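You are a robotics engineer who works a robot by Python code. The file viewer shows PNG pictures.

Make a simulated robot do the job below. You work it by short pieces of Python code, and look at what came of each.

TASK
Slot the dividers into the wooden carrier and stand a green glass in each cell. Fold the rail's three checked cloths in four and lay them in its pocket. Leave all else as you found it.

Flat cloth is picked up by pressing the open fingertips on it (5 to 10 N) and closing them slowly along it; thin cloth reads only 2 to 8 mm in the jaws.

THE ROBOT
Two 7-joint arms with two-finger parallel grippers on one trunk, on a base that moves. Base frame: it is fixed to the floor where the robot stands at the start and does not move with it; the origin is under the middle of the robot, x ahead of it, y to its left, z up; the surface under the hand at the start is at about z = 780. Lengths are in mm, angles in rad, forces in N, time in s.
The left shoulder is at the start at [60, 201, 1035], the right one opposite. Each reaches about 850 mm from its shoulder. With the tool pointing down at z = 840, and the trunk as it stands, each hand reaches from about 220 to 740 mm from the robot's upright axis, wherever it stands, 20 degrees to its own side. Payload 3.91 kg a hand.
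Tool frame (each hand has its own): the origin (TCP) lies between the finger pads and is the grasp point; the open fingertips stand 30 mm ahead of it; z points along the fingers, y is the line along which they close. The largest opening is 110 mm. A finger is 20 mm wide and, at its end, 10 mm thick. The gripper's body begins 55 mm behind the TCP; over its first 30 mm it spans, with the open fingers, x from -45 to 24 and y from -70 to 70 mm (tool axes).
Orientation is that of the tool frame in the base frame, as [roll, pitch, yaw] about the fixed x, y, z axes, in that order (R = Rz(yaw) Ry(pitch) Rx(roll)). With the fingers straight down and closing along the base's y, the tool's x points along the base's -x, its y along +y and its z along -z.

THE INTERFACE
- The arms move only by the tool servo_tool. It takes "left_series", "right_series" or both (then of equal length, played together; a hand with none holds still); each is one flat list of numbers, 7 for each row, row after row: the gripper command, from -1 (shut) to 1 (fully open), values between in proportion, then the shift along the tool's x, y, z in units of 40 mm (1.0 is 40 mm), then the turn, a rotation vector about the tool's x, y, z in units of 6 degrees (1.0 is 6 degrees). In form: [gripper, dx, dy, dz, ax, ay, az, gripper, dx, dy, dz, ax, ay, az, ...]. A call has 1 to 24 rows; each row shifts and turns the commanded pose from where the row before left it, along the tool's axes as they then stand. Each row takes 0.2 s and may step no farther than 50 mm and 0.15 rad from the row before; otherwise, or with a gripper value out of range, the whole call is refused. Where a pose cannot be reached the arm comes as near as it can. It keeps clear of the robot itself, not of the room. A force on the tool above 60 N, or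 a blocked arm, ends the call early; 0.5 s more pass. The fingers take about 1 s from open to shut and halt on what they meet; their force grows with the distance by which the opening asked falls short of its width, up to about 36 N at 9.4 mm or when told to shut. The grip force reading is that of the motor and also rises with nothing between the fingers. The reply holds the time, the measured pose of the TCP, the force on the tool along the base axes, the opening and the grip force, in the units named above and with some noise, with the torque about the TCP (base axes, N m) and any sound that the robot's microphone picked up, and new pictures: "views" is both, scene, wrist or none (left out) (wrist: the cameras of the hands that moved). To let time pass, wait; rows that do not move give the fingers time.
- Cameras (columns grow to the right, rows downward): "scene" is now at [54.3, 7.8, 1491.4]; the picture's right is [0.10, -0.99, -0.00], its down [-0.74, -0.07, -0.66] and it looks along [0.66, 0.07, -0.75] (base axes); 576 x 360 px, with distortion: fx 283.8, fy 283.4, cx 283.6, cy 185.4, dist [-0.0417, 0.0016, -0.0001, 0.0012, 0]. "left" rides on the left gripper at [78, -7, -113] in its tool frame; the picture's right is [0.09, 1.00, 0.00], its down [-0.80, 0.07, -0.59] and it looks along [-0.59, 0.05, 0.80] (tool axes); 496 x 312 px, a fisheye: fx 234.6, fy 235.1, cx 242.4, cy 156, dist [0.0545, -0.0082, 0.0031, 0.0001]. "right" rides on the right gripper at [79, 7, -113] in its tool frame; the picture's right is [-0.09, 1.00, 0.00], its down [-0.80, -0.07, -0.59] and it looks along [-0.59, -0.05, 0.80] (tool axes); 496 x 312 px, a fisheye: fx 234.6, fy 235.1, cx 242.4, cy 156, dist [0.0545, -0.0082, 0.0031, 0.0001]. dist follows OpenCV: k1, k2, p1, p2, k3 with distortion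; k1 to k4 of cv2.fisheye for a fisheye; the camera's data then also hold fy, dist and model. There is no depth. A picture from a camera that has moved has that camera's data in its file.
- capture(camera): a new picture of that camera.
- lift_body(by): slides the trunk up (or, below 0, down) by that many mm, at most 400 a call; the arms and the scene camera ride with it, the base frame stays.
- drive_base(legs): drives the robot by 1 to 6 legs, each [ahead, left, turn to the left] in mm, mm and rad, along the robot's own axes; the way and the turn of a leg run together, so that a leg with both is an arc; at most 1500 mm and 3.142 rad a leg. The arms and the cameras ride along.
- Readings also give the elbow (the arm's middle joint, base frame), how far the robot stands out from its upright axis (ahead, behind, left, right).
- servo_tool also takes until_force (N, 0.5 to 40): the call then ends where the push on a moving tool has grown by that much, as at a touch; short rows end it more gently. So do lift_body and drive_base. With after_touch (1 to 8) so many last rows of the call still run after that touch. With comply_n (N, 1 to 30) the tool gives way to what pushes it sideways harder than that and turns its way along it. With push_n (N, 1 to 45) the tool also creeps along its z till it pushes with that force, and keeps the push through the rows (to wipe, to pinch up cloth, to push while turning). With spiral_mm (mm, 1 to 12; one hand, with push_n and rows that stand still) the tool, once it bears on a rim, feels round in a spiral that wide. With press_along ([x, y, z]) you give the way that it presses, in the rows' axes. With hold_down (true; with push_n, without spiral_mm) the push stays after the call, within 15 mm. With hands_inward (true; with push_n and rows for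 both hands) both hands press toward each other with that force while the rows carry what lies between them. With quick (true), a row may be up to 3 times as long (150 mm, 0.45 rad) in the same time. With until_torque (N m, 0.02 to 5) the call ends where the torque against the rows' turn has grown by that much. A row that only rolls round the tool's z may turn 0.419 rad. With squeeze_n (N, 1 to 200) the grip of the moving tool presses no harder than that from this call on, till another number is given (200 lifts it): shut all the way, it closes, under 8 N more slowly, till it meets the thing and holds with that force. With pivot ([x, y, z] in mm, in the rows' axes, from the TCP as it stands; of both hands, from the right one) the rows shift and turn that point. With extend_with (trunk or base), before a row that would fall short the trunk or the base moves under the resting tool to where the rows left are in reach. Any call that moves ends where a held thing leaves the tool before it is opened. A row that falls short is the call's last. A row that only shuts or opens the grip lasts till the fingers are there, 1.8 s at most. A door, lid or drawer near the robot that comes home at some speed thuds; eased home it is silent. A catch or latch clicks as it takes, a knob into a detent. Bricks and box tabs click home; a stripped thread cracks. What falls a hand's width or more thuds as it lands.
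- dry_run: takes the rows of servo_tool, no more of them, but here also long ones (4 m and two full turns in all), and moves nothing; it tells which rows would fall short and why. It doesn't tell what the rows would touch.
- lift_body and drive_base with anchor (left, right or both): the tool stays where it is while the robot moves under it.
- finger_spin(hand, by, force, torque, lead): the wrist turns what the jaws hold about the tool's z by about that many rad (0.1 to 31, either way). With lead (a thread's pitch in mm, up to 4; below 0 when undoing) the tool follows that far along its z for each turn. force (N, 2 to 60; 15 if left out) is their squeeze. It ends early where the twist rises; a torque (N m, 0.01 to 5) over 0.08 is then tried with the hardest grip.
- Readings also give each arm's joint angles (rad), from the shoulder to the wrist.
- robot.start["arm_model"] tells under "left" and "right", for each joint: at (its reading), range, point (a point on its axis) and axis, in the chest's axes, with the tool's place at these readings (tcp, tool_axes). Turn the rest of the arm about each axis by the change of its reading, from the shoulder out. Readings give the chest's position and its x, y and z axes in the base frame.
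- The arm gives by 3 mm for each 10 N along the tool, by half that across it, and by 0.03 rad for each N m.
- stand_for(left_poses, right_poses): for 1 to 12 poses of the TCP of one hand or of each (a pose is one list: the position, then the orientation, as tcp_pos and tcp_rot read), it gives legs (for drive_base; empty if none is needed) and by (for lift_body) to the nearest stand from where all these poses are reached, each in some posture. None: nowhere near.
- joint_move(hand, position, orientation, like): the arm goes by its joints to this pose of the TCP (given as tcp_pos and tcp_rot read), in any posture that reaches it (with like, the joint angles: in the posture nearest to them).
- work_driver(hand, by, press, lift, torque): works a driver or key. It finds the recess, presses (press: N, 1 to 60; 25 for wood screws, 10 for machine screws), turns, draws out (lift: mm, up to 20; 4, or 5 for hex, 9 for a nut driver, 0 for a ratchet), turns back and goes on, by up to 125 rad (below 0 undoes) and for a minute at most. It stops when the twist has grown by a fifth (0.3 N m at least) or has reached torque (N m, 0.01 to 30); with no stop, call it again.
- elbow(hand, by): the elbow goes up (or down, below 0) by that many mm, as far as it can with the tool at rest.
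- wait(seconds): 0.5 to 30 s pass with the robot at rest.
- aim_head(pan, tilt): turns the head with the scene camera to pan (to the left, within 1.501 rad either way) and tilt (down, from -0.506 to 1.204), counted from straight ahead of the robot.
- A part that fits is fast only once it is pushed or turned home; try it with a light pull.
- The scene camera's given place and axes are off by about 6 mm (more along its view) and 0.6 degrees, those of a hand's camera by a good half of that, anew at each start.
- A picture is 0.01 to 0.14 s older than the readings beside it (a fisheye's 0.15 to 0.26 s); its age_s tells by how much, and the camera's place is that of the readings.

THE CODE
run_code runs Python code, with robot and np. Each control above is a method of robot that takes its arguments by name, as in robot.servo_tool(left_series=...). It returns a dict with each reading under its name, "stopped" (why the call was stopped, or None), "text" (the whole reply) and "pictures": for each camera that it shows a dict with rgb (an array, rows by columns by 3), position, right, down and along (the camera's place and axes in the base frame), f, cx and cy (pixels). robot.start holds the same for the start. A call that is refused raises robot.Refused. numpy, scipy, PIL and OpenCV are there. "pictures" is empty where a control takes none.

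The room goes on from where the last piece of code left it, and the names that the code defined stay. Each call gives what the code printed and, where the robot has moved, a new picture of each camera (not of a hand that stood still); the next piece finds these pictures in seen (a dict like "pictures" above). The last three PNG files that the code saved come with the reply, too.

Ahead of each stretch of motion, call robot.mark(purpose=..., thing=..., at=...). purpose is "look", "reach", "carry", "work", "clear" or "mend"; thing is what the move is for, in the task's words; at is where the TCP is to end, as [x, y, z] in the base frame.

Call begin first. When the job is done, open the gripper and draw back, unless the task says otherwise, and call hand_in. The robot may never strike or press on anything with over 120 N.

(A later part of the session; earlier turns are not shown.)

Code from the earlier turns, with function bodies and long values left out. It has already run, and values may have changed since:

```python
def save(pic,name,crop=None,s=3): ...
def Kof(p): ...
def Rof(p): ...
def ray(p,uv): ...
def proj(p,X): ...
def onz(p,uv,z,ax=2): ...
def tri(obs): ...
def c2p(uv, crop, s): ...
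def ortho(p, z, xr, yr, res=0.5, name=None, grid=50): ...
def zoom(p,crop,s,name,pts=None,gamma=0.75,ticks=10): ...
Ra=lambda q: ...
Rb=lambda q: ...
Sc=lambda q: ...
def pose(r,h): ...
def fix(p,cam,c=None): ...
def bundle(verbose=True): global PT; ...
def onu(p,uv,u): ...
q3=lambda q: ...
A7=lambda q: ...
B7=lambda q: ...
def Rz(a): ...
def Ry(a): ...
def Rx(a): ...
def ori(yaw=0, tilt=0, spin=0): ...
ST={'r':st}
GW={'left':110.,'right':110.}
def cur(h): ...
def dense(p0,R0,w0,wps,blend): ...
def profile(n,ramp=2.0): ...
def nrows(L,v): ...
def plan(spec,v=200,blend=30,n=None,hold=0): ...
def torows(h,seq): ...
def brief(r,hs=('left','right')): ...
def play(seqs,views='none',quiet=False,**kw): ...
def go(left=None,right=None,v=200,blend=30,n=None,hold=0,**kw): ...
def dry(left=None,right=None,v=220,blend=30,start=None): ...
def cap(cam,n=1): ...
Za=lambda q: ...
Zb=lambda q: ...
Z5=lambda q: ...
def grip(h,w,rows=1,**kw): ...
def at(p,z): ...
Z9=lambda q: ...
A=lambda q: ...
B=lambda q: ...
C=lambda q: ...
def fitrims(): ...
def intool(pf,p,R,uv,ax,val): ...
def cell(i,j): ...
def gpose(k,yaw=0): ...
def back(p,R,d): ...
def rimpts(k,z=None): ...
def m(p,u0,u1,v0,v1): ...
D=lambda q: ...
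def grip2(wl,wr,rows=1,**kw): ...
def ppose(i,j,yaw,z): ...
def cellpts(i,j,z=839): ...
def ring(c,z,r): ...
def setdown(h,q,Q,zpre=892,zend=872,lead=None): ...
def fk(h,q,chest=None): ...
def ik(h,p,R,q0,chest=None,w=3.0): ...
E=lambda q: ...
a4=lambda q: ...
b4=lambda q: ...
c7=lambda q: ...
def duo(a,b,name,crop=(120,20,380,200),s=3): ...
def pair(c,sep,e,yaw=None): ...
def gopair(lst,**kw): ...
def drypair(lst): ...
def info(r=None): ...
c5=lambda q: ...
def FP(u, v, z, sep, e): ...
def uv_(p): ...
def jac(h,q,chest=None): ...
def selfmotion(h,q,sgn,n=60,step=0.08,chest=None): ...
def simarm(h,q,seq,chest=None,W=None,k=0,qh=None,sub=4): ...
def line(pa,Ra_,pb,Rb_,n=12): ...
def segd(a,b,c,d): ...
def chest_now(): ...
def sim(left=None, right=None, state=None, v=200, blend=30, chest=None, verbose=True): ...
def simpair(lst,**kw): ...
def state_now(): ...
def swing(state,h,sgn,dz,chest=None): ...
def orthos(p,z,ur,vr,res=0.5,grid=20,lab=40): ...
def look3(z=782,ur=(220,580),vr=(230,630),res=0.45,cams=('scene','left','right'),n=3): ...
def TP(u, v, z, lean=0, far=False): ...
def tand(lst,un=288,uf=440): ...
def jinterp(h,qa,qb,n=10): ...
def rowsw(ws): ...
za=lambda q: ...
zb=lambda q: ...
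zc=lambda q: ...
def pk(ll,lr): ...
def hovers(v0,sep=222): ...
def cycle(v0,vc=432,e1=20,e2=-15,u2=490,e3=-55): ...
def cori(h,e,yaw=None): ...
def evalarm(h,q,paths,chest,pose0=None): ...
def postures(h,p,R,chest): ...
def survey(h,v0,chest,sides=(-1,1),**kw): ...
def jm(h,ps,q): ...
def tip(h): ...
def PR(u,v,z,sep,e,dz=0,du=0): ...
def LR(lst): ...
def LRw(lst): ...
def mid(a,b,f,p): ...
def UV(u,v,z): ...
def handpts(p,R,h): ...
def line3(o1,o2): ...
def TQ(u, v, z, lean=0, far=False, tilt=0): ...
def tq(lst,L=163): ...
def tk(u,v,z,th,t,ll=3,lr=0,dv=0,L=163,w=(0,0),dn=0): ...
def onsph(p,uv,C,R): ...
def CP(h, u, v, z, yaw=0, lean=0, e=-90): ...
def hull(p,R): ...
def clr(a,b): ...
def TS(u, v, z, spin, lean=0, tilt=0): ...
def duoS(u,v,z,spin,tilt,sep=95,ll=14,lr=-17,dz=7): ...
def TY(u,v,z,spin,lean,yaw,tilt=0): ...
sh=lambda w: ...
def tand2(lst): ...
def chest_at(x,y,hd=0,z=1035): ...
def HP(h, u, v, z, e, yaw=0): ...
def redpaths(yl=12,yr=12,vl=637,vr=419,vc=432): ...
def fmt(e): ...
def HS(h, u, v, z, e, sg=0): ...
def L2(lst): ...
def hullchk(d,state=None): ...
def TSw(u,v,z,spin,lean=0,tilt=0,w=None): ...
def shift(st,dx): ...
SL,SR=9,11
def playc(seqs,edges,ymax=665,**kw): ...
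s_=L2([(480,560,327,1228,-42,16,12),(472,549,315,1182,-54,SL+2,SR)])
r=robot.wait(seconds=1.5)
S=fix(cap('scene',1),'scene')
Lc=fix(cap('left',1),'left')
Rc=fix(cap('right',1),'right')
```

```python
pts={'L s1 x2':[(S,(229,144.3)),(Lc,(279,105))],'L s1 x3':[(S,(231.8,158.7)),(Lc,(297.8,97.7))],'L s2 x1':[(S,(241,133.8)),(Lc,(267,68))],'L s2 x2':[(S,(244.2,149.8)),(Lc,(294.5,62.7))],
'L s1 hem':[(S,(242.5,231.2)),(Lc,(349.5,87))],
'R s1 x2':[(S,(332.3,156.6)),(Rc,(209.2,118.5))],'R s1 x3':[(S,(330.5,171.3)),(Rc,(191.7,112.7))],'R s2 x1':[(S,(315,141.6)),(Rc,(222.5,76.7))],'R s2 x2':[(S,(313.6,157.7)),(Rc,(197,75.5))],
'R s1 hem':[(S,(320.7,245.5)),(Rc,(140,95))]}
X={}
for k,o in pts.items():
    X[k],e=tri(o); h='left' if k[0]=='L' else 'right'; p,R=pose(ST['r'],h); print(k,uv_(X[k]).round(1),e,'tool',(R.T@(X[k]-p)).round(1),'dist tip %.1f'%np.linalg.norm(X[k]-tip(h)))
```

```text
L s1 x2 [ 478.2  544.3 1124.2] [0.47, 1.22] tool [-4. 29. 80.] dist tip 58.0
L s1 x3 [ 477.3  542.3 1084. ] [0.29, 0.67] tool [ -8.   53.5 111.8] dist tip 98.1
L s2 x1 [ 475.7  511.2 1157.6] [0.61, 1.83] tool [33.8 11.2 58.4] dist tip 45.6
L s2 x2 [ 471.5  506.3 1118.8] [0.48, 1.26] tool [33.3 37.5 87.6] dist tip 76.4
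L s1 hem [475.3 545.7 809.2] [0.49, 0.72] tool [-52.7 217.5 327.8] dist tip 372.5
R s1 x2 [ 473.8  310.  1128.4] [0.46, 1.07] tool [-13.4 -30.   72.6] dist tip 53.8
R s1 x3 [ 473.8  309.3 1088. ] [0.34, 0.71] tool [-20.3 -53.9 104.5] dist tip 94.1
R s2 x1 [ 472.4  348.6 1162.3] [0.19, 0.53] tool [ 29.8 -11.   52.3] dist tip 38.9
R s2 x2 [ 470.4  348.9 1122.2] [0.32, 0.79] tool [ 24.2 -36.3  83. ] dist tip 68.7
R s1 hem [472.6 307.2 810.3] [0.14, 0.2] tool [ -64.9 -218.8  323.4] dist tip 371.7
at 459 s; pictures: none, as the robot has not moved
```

```python
def L3(lst,vl=549.5,vr=314.5,dz=1,du=0): # (u,z,e[,w])
    return dict(left=[HS('left',a[0]+du,vl,a[1]+dz,a[2],SL)+tuple(a[3:]) for a in lst],right=[HS('right',a[0]-du,vr,a[1]-dz,a[2],SR)+tuple(a[3:]) for a in lst])
p1=L3([(470,1166,-55),(453,1144,-58),(408,1113,-65),(235,941,-88)])
sim(**p1); hullchk(p1); r=dry(**p1)
if 'every row' in r['text']:
    robot.mark(purpose='work',thing='red checked cloth (lay the lower half)',at=p1['left'][-1][0].round().tolist())
    r=go(**p1,v=130); info()
    r=robot.aim_head(pan=0.25,tilt=0.95); ST['r']=r
    P3=look3()
```

```text
l q [-0.04, -0.07, -0.28, 2.2, -0.25, 0.94, 1.5] minmargin 0.46 j4 E [-53.0, 597.0, 1351.0] Ey[591,598] Ezmin 1349 Exmax 2 W [205.0, 594.0, 1175.0] dqmax 0.09 err 2
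  r q [0.2, 1.29, 1.58, 2.02, 1.84, -1.62, 0.18] minmargin 0.28 j6 E [283.0, -19.0, 1101.0] Ey[-19,19] Ezmin 1100 Exmax 283 W [216.0, 277.0, 1171.0] dqmax 0.09 err 2
  arms apart 264, rows 11
  hands clr min 83 at 0 / 11 vmax 640 umax 496 zmin 936
every row is in reach
left pos [214. 561. 972.] rot [-3.108, -0.159, -1.539] F [0.3, -0.1, 0.2] T [0.0, 0.0, 0.0] w 2.0 gf 35.7
right pos [222.6 316.7 970.4] rot [3.105, -0.194, 1.611] F [0.0, 0.2, -0.1] T [0.01, -0.02, -0.01] w 2.2 gf 5.6
t 462.7 stopped None ["left joints allow a turn about the tool's z of: [4.538, -1.396]", "right joints allow a turn about the tool's z of: [3.491, -3.142]", 'stops so far: 1']
J [-0.035, -0.068, -0.272, 2.197, -0.244, 0.939, 1.506] [0.202, 1.237, 1.545, 2.016, 1.868, -1.564, 0.164] E [-53.0, 596.0, 1351.0] [278.0, -24.0, 1117.0] base [-91.8, 274.8, -0.014] out [440.0, 290.0, 390.0, 360.0] chest [-91.0, 279.1, 1034.6]
at 464 s; pictures: scene, right, left, a.png, b.png, c.png
```

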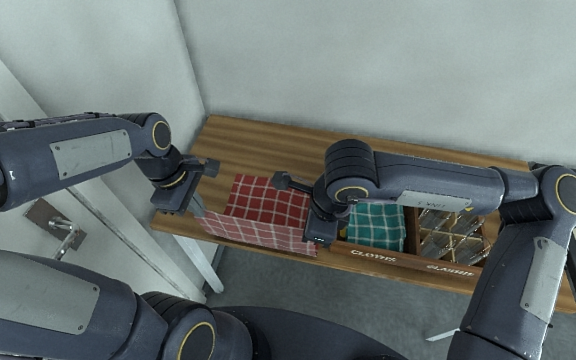

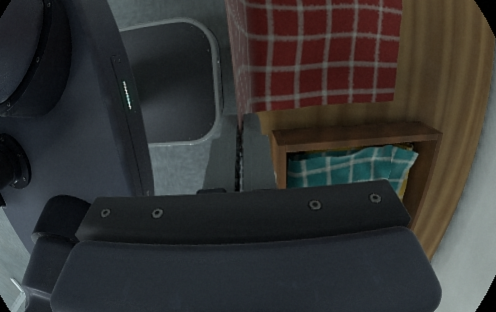

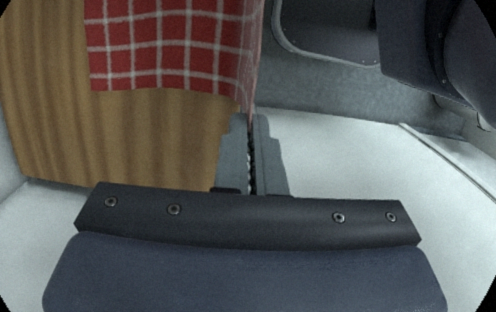

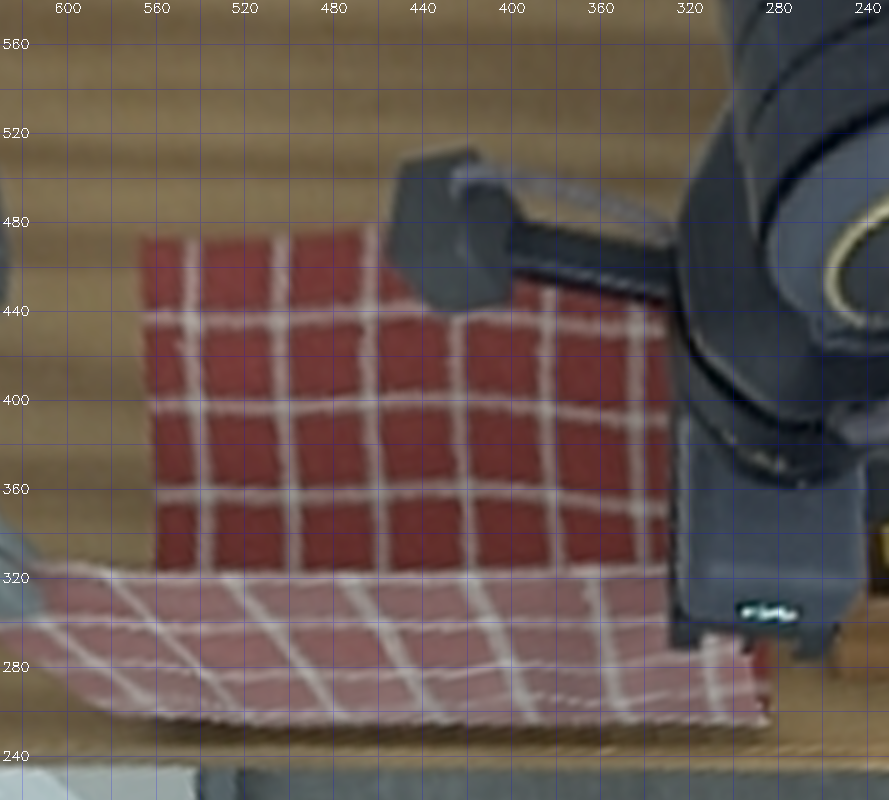

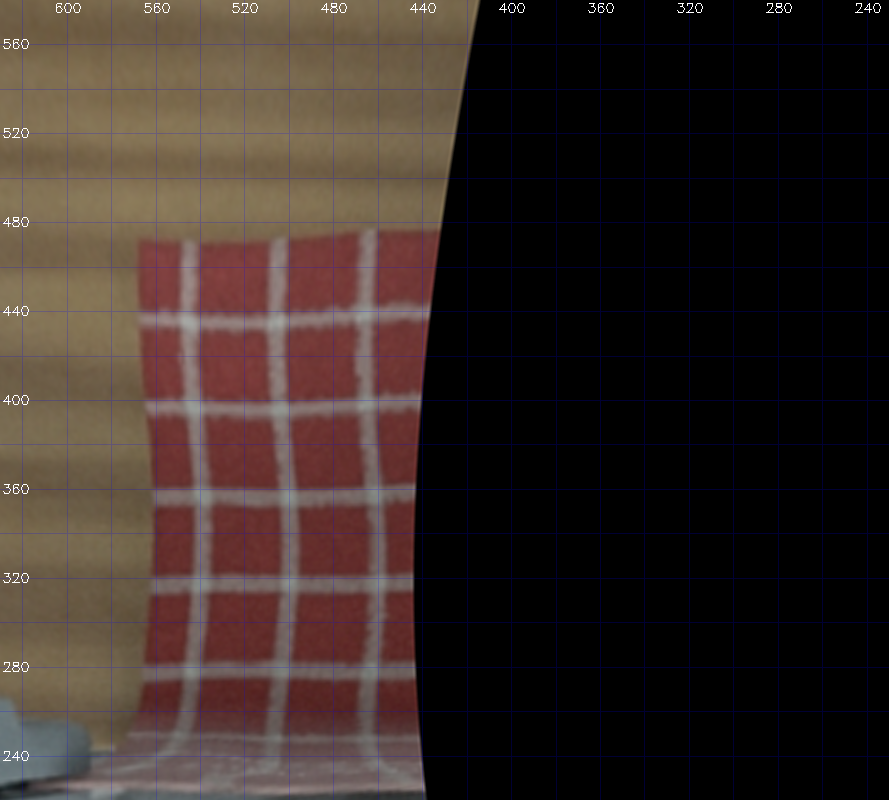

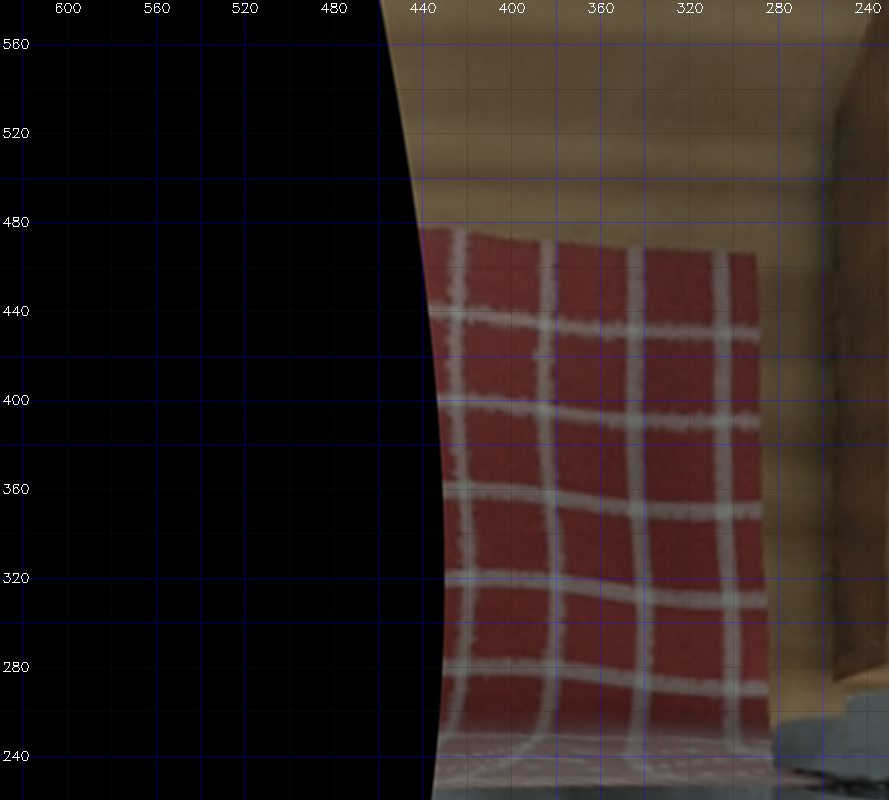

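```python
p2=L3([(276,940,-95),(352,882,-103),(402,823,-108),(421,798,-110)],vl=548.5,vr=312.5,dz=0,du=2.5)
sim(**p2); hullchk(p2); r=dry(**p2)
if 'every row' in r['text']:
    robot.mark(purpose='work',thing='red checked cloth (first fold)',at=p2['left'][-1][0].round().tolist())
    r=go(**p2,v=120); info()
    P3=look3(z=786)
    print(uv_(tip('left')),uv_(tip('right')))
```

```text
l q [0.11, 0.94, -0.24, 1.25, -0.06, 1.25, 1.45] minmargin 0.52 j4 E [240.0, 574.0, 1213.0] Ey[574,596] Ezmin 1213 Exmax 240 W [481.0, 602.0, 1017.0] dqmax 0.15 err 2
  r q [0.14, 1.62, 1.32, 1.06, 1.84, -1.67, -0.62] minmargin 0.34 j6 E [300.0, 35.0, 1004.0] Ey[-25,34] Ezmin 1004 Exmax 299 W [486.0, 285.0, 1015.0] dqmax 0.14 err 2
  arms apart 263, rows 9
  hands clr min 82 at 0 / 9 vmax 639 umax 563 zmin 785
every row is in reach
left pos [414.6 567.3 825.4] rot [2.793, -0.15, -1.483] F [0.1, -1.0, 0.1] T [0.05, -0.03, -0.03] w 2.0 gf 36.0
right pos [417.8 321.5 824.5] rot [-2.786, -0.18, 1.539] F [0.0, 0.7, 0.1] T [0.0, -0.04, 0.0] w 2.2 gf 5.3
t 467.0 stopped None ["left joints allow a turn about the tool's z of: [4.887, -2.094]", "right joints allow a turn about the tool's z of: [4.014, -2.269]", 'stops so far: 1']
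J [0.103, 0.929, -0.243, 1.264, -0.052, 1.244, 1.443] [0.141, 1.607, 1.3, 1.068, 1.852, -1.655, -0.614] E [239.0, 573.0, 1215.0] [300.0, 34.0, 1007.0] base [-91.8, 274.8, -0.014] out [640.0, 290.0, 380.0, 310.0] chest [-89.5, 279.1, 1034.4]
[423.6 548.1 797.5] [418.4 312.8 796.8]
at 467 s; pictures: scene, right, left, a.png, b.png, c.png
```

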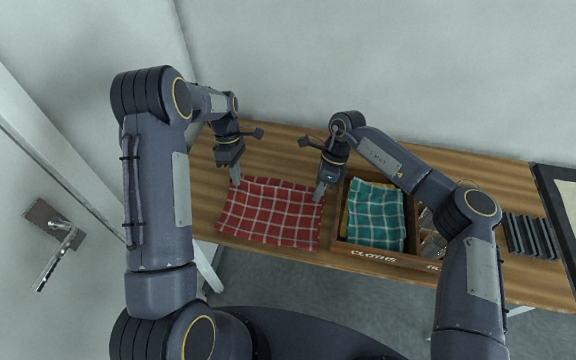

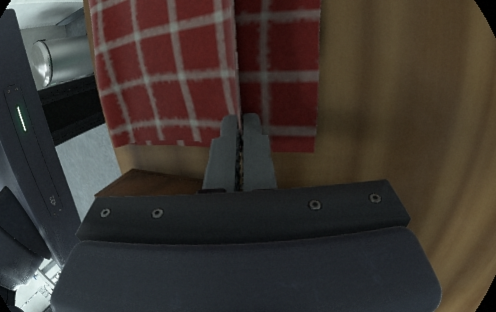

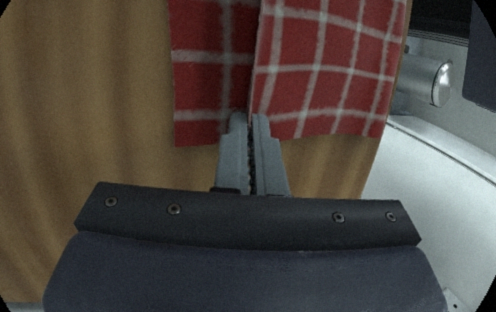

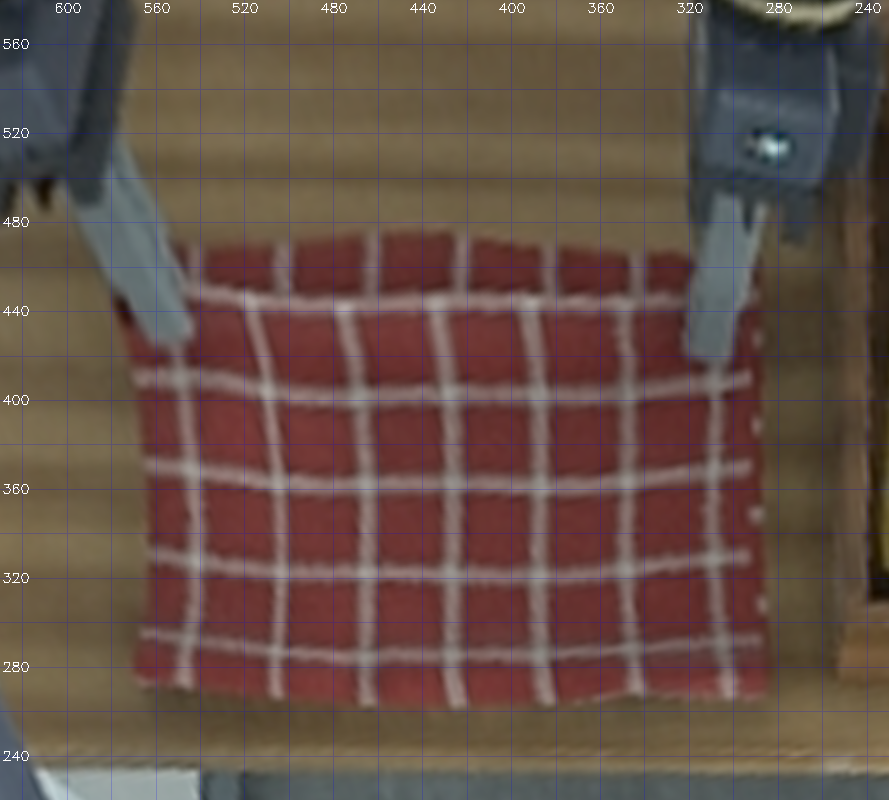

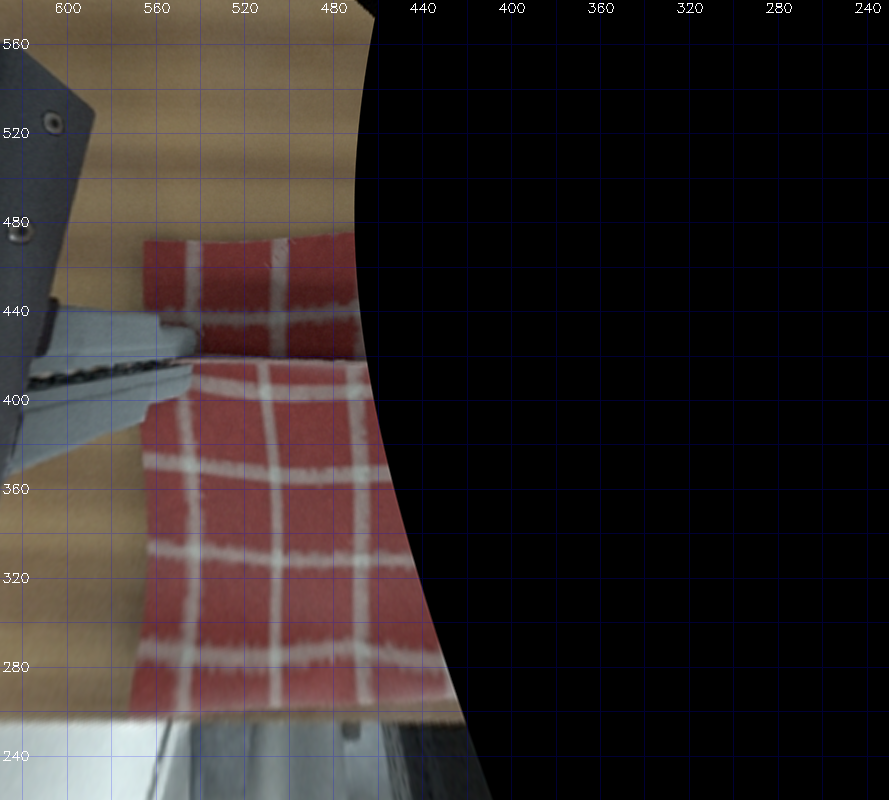

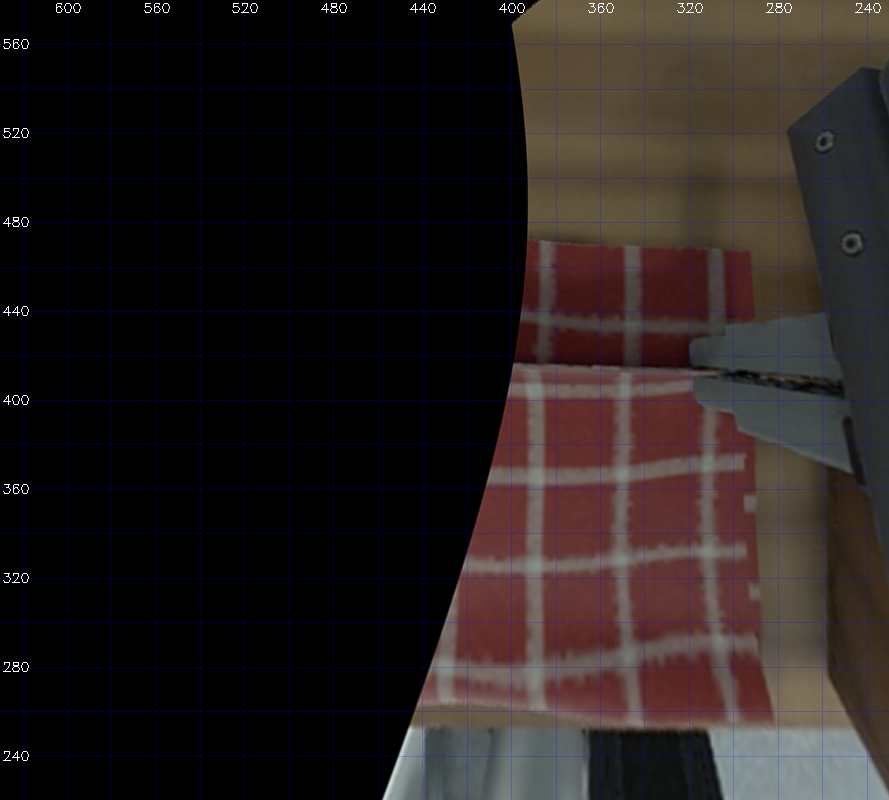

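```python
p3=dict(left=[HS('left',436,546,798,-110,SL)],right=[HS('right',430,309.5,797,-110,SR)])
robot.mark(purpose='work',thing='red checked cloth (first fold, line up the hems)',at=p3['left'][-1][0].round().tolist())
r=go(**p3,v=50)
P3=look3(z=786)
```

```text
left pos [427.2 565.3 825.3] rot [2.782, -0.145, -1.482] F [0.0, -2.0, 0.1] T [0.0, -0.05, -0.02] w 2.0 gf 36.0
right pos [429.7 318.2 825. ] rot [-2.786, -0.18, 1.538] F [-0.1, 1.7, -0.4] T [0.05, -0.03, -0.02] w 2.2 gf 4.8
t 467.8 stopped None ["left joints allow a turn about the tool's z of: [4.887, -2.094]", "right joints allow a turn about the tool's z of: [4.014, -2.269]", 'stops so far: 1']
at 468 s; pictures: scene, right, left, a.png, b.png, c.png
```

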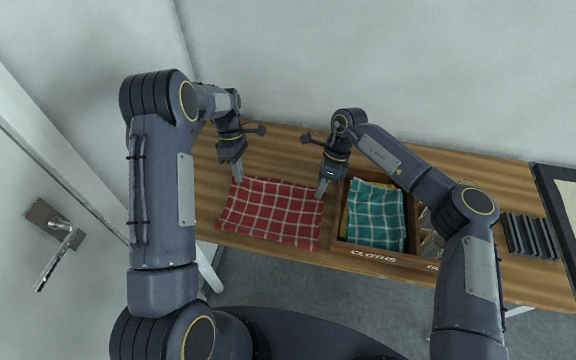

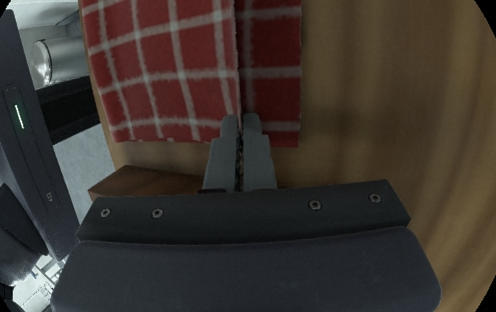

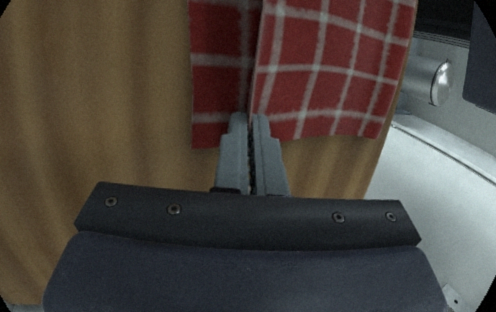

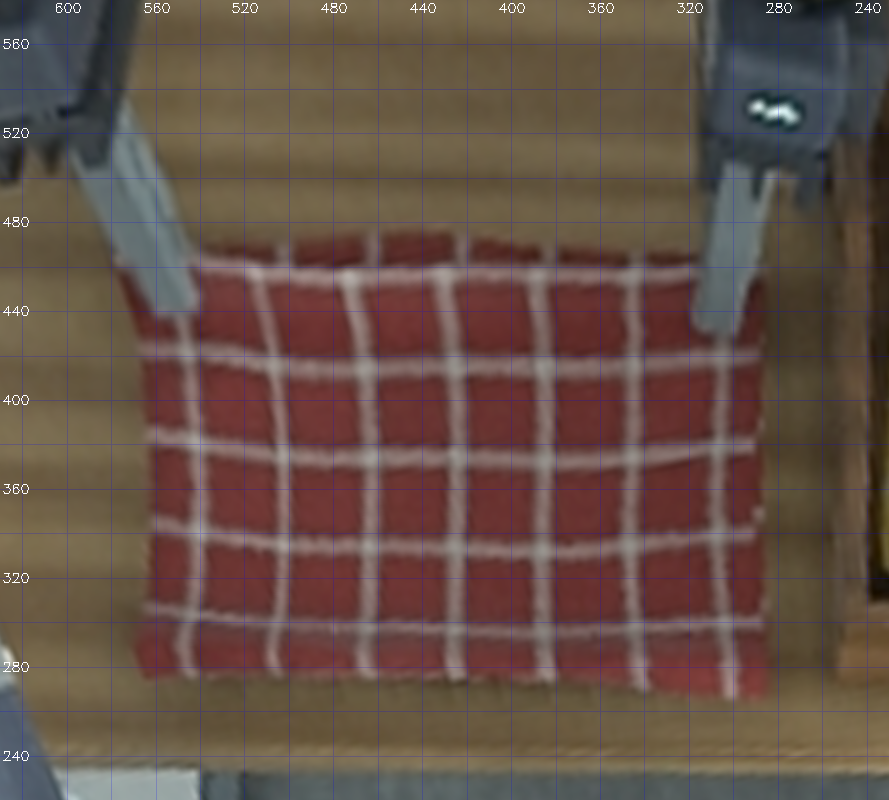

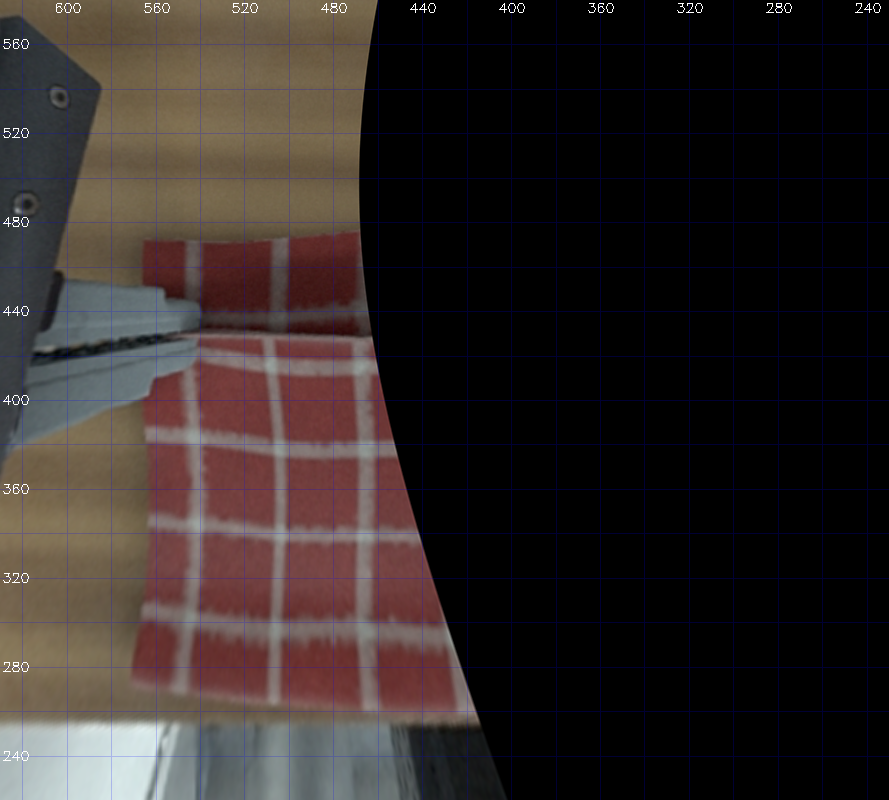

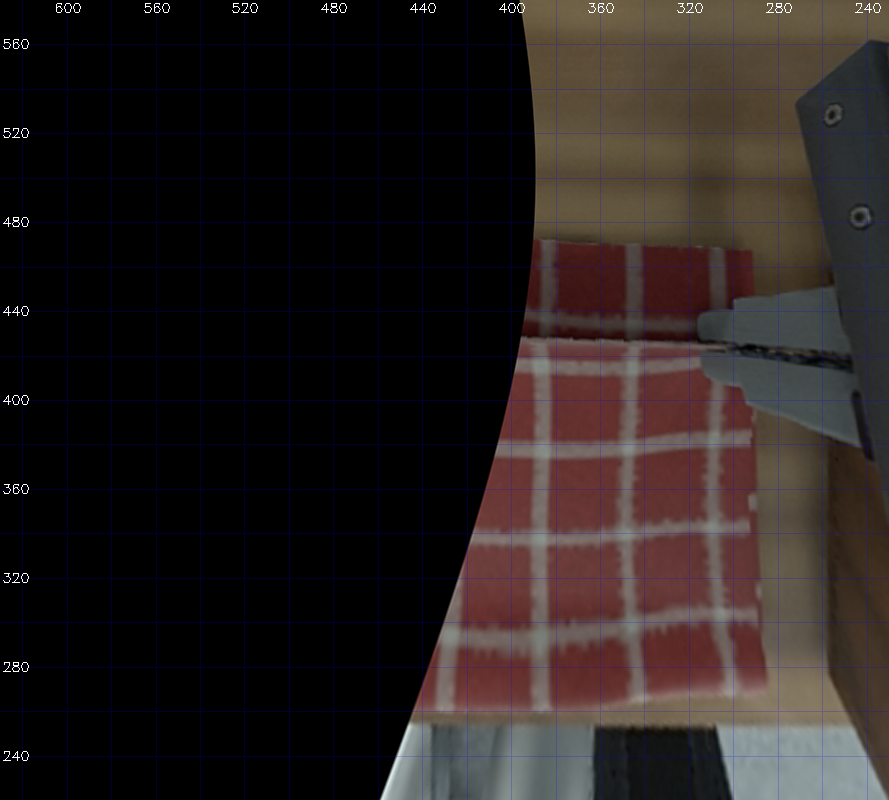

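```python
rel=dict(left=[HS('left',481,546,798,-110,SL)+(22,),HS('left',492,546,852,-104,SL)+(30,)],right=[HS('right',475,309.5,798,-110,SR)+(22,),HS('right',486,312,852,-104,SR)+(30,)])
UN,UF=305,468
for h in GW: GW[h]=22
st7=sim(**rel,blend=12); hullchk(rel)
tp=dict(left=[TS(400,540,865,45,6)+(45,),TS(320,490,855,8,3)+(50,),TP(UN,423,830,1)+(50,)],right=[TS(495,325,870,225,-8)+(45,),TS(480,365,858,188,-4)+(50,),TP(UF,423,830,-1,True)+(50,)])
st8=sim(**tp,state=st7); hullchk(tp,st7)
for h in GW: GW[h]=0
robot.mark(purpose='clear',thing='red checked cloth (first fold done)',at=rel['left'][-1][0].round().tolist())
r=grip2(22,22)
r=go(**rel,v=110,blend=12)
P3=look3(z=785)
```

```text
l q [0.08, 0.95, -0.23, 1.0, -0.04, 1.39, 1.46] minmargin 0.60 j6 E [246.0, 565.0, 1211.0] Ey[564,568] Ezmin 1174 Exmax 266 W [526.0, 601.0, 1078.0] dqmax 0.16 err 2
  r q [-0.01, 1.53, 1.32, 0.77, 1.83, -1.71, -0.79] minmargin 0.29 j6 E [305.0, 72.0, 1047.0] Ey[49,76] Ezmin 1009 Exmax 305 W [531.0, 285.0, 1077.0] dqmax 0.20 err 2
  arms apart 263, rows 5
  hands clr min 82 at 3 / 5 vmax 637 umax 613 zmin 784
  l q [-0.15, 0.54, 0.0, 2.11, -0.58, 0.63, 0.69] minmargin 0.55 j4 E [143.0, 554.0, 1316.0] Ey[554,595] Ezmin 1217 Exmax 241 W [289.0, 437.0, 1066.0] dqmax 0.11 err 2
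  r q [-0.29, 1.57, 1.14, 0.77, 1.72, -1.56, 1.0] minmargin 0.31 j6 E [292.0, 167.0, 1066.0] Ey[54,166] Ezmin 1048 Exmax 305 W [452.0, 434.0, 1066.0] dqmax 0.13 err 2
  arms apart 141, rows 17
  hands clr min 47 at 12 / 17 vmax 635 umax 597 zmin 829
left pos [427.  565.9 825.3] rot [2.78, -0.145, -1.482] F [0.0, -0.4, 0.0] T [0.05, -0.01, -0.03] w 21.8 gf 0.0
right pos [429.7 318.5 825.1] rot [-2.784, -0.178, 1.538] F [-0.3, -0.3, -0.3] T [0.05, -0.05, -0.03] w 22.1 gf 0.0
t 468.7 stopped None ["left joints allow a turn about the tool's z of: [4.887, -2.094]", "right joints allow a turn about the tool's z of: [4.014, -2.269]", 'stops so far: 1']
left pos [479.8 567.2 881.5] rot [2.892, -0.154, -1.501] F [0.1, -0.3, 0.1] T [0.04, 0.01, -0.02] w 30.0 gf 0.1
right pos [482.5 322.2 880.1] rot [-2.889, -0.189, 1.559] F [0.0, -0.3, 0.0] T [0.04, -0.02, -0.01] w 30.2 gf 0.1
t 470.6 stopped None ["left joints allow a turn about the tool's z of: [4.887, -1.745]", "right joints allow a turn about the tool's z of: [3.84, -2.094]", 'stops so far: 1']
at 471 s; pictures: scene, right, left, a.png, b.png, c.png
```

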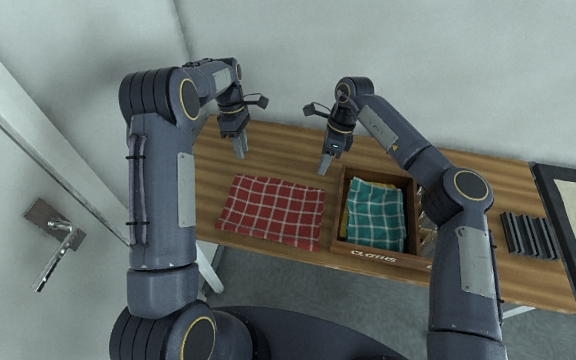

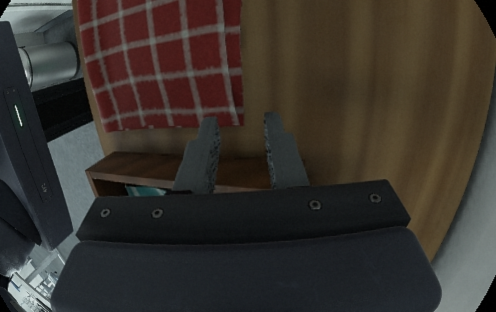

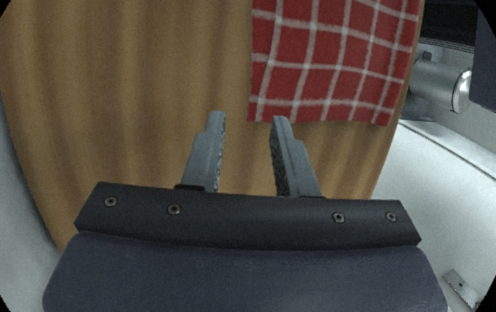

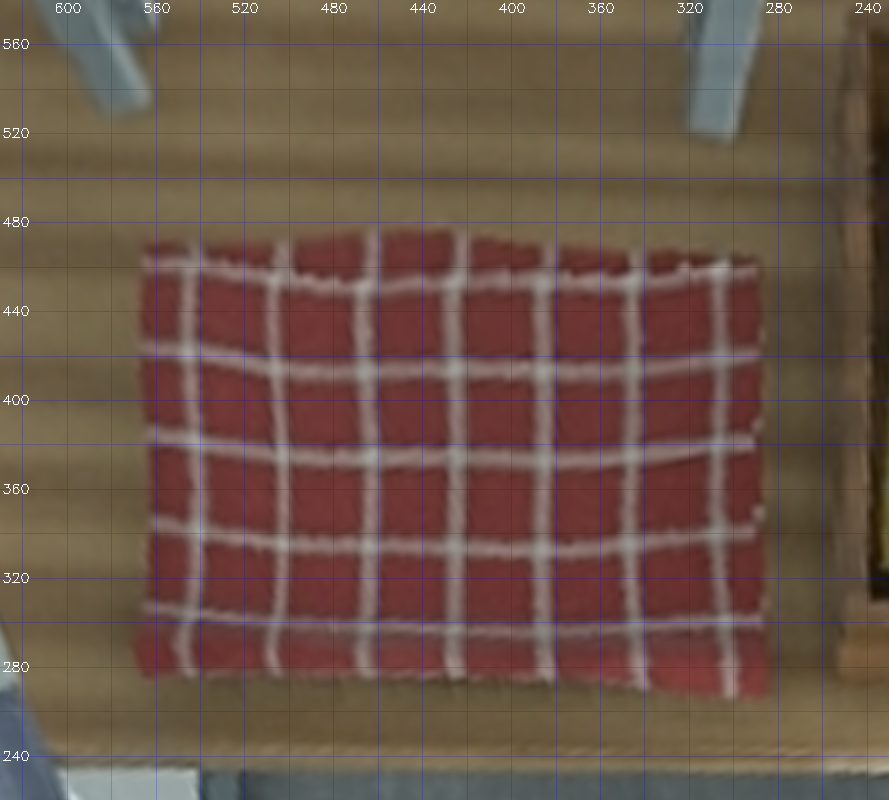

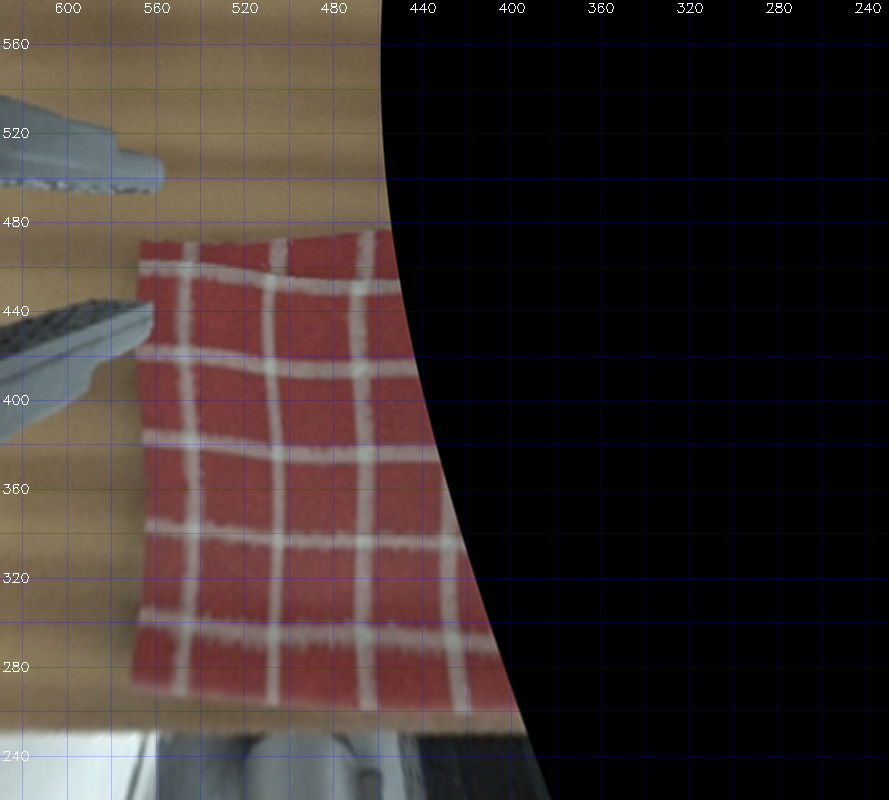

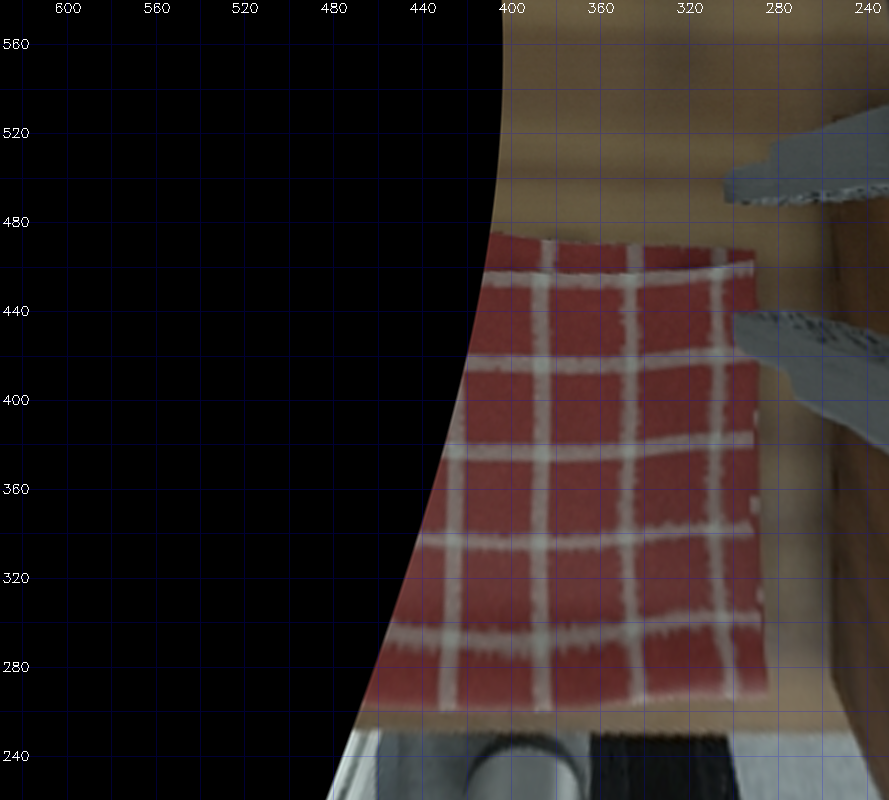

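```python
UN,UF=302,470
tp=dict(left=[TS(400,540,865,45,6)+(45,),TS(318,492,852,8,3)+(50,),TP(UN,427,818,1)+(50,)],right=[TS(495,325,868,225,-8)+(45,),TS(482,367,852,188,-4)+(50,),TP(UF,428,815,-1,True)+(50,)])
st8=sim(**tp); hullchk(tp); r=dry(**tp)
if 'every row' in r['text']:
    robot.mark(purpose='reach',thing='red checked cloth (centre line)',at=tp['left'][-1][0].round().tolist())
    r=go(**tp,v=200); info()
    P3=look3(z=783,ur=(240,520),vr=(300,560),res=0.3)
    print(uv_(tip('left')),uv_(tip('right')))
```

```text
l q [-0.15, 0.56, -0.03, 2.12, -0.6, 0.59, 0.69] minmargin 0.53 j4 E [149.0, 552.0, 1312.0] Ey[551,595] Ezmin 1218 Exmax 241 W [286.0, 441.0, 1055.0] dqmax 0.11 err 2
  r q [-0.31, 1.6, 1.12, 0.73, 1.72, -1.53, 0.98] minmargin 0.31 j6 E [290.0, 174.0, 1060.0] Ey[54,174] Ezmin 1049 Exmax 305 W [454.0, 440.0, 1052.0] dqmax 0.13 err 2
  arms apart 144, rows 17
  hands clr min 48 at 12 / 17 vmax 635 umax 597 zmin 814
every row is in reach
left pos [286.9 437.3 847.1] rot [-3.126, 0.005, -3.107] F [0.3, 0.0, 0.0] T [0.0, 0.04, 0.0] w 49.8 gf 0.2
right pos [455.2 443.9 844.5] rot [-3.126, 0.002, 0.028] F [-0.3, -0.2, -0.1] T [0.04, -0.05, 0.0] w 50.1 gf 0.1
t 474.3 stopped None ["left joints allow a turn about the tool's z of: [4.189, -3.84]", "right joints allow a turn about the tool's z of: [1.92, -3.84]", 'stops so far: 1']
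J [-0.154, 0.565, -0.026, 2.124, -0.613, 0.578, 0.712] [-0.305, 1.616, 1.152, 0.724, 1.682, -1.545, 0.988] E [149.0, 550.0, 1312.0] [289.0, 175.0, 1055.0] base [-91.8, 274.8, -0.014] out [650.0, 290.0, 340.0, 290.0] chest [-90.0, 279.5, 1034.2]
[301.7 426.8 817.1] [470.  428.6 814.5]
at 474 s; pictures: scene, right, left, a.png, b.png, c.png
```

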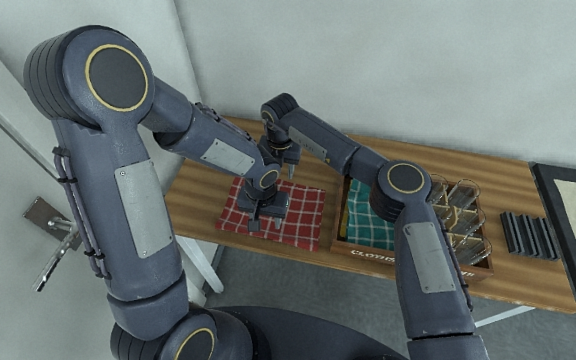

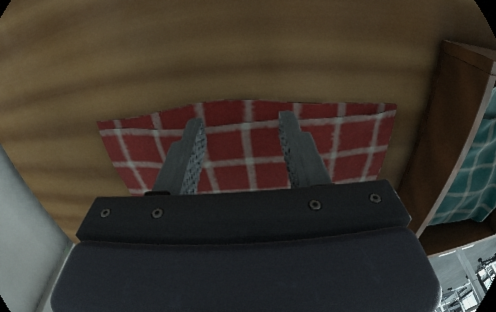

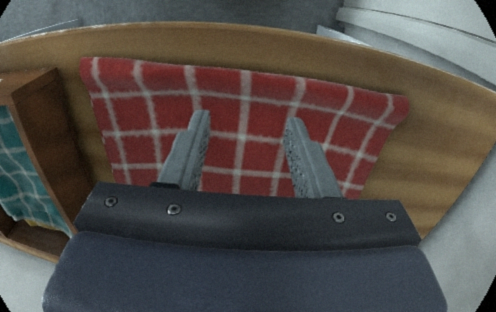

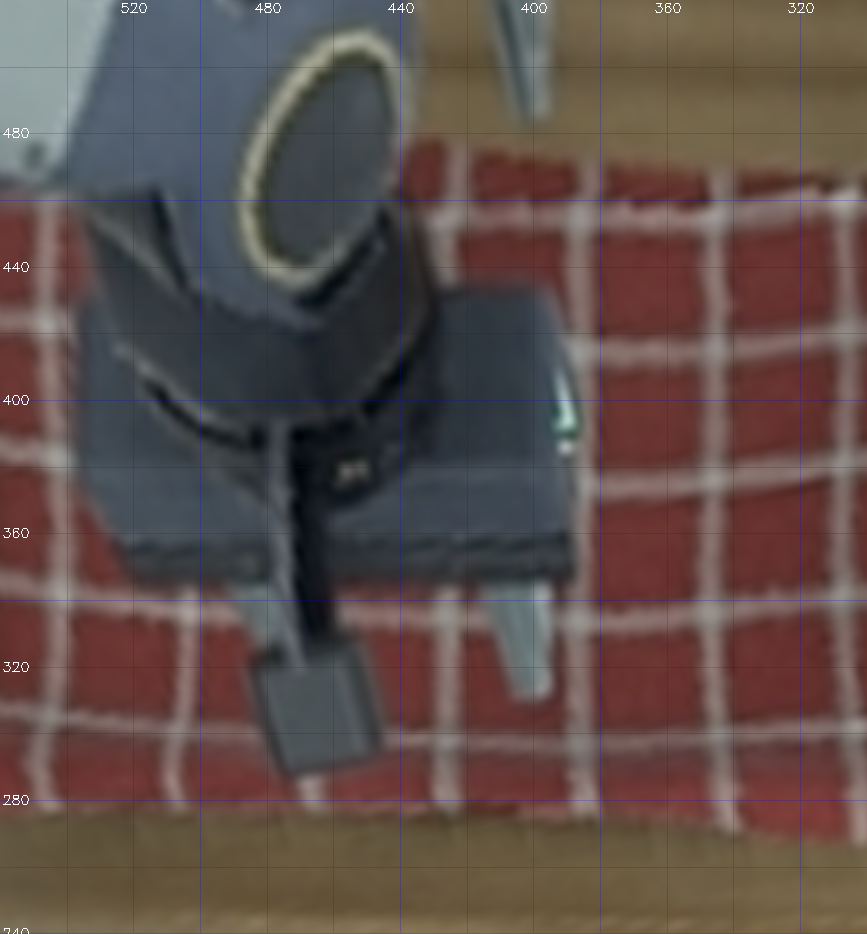

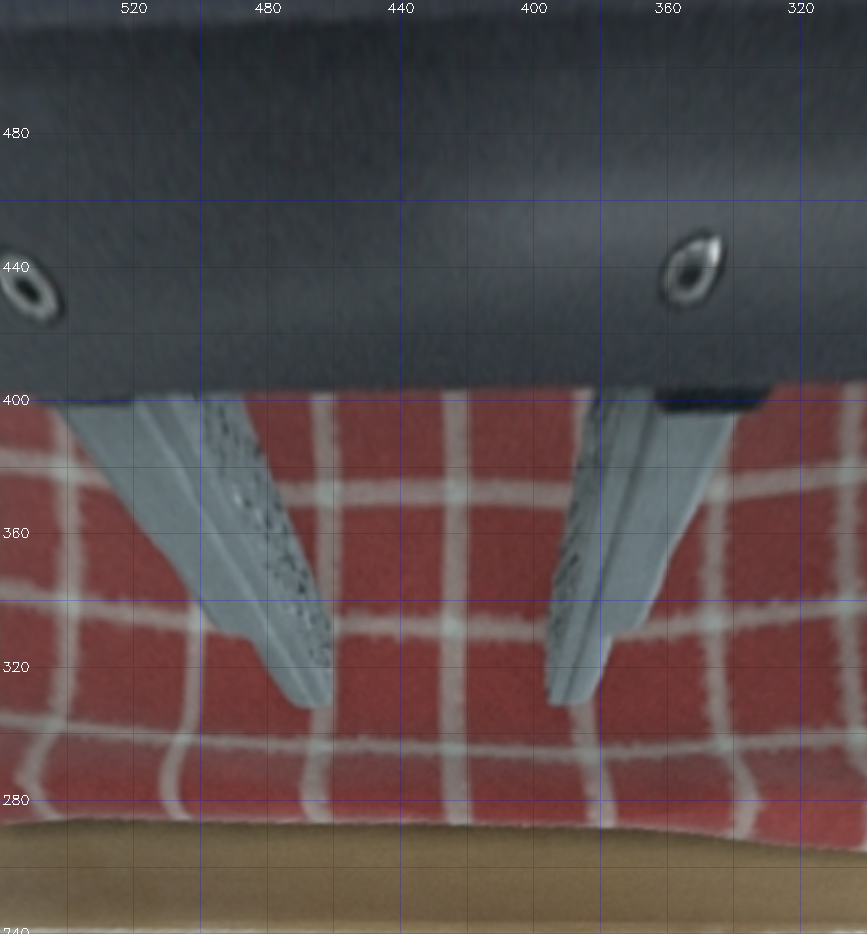

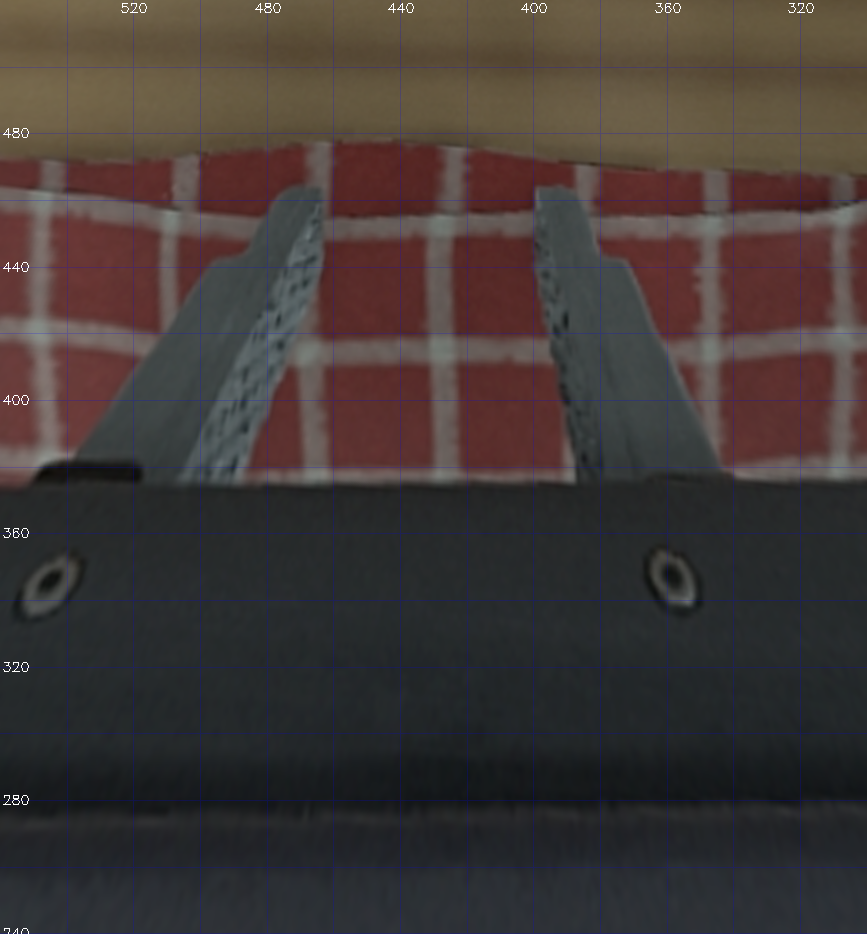

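```python
UN,UF=302,469.7
dn=dict(left=[TP(UN,426,789,0)+(50,)],right=[TP(UF,428,787,0,True)+(50,)])
robot.mark(purpose='reach',thing='red checked cloth (pinch the centre line)',at=dn['left'][-1][0].round().tolist())
r=go(**dn,v=70)
ws=[50]*5+[41,32,23,14,0,0]
r=robot.servo_tool(left_series=rowsw(ws),right_series=rowsw(ws),push_n=7); ST['r']=r; GW['left']=GW['right']=0; brief(r)
print(uv_(tip('left')),uv_(tip('right')))
Lc=fix(cap('left',3),'left'); Rc=fix(cap('right',3),'right')
zoom(Lc,(160,50,340,200),5,'b.png',gamma=0.65); zoom(Rc,(150,50,330,200),5,'c.png',gamma=0.65)
```

```text
left pos [288.1 436.7 818.7] rot [-3.136, 0.0, -3.105] F [0.3, -0.1, 0.0] T [0.02, 0.03, 0.01] w 49.8 gf 0.1
right pos [455.5 443.6 817.5] rot [3.138, -0.002, 0.038] F [0.1, -0.1, 0.2] T [0.02, 0.0, -0.01] w 50.1 gf 0.1
t 475.5 stopped None ["left joints allow a turn about the tool's z of: [4.189, -3.84]", "right joints allow a turn about the tool's z of: [1.92, -3.84]", 'stops so far: 1']
left pos [288.3 435.1 812.1] rot [3.138, 0.002, -3.107] F [-0.6, 0.1, 7.3] T [0.0, 0.07, 0.01] w 3.4 gf 36.0
right pos [455.4 443.5 812.5] rot [-3.135, -0.005, 0.038] F [0.9, 0.4, 6.1] T [0.03, -0.05, -0.01] w 2.8 gf 8.3
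t 483.9 stopped None ["left joints allow a turn about the tool's z of: [4.189, -3.84]", "right joints allow a turn about the tool's z of: [1.92, -3.84]", 'stops so far: 1']
[303.  425.2 782.1] [470.4 428.  782.5]
at 484 s; pictures: scene, right, left, b.png, c.png
```

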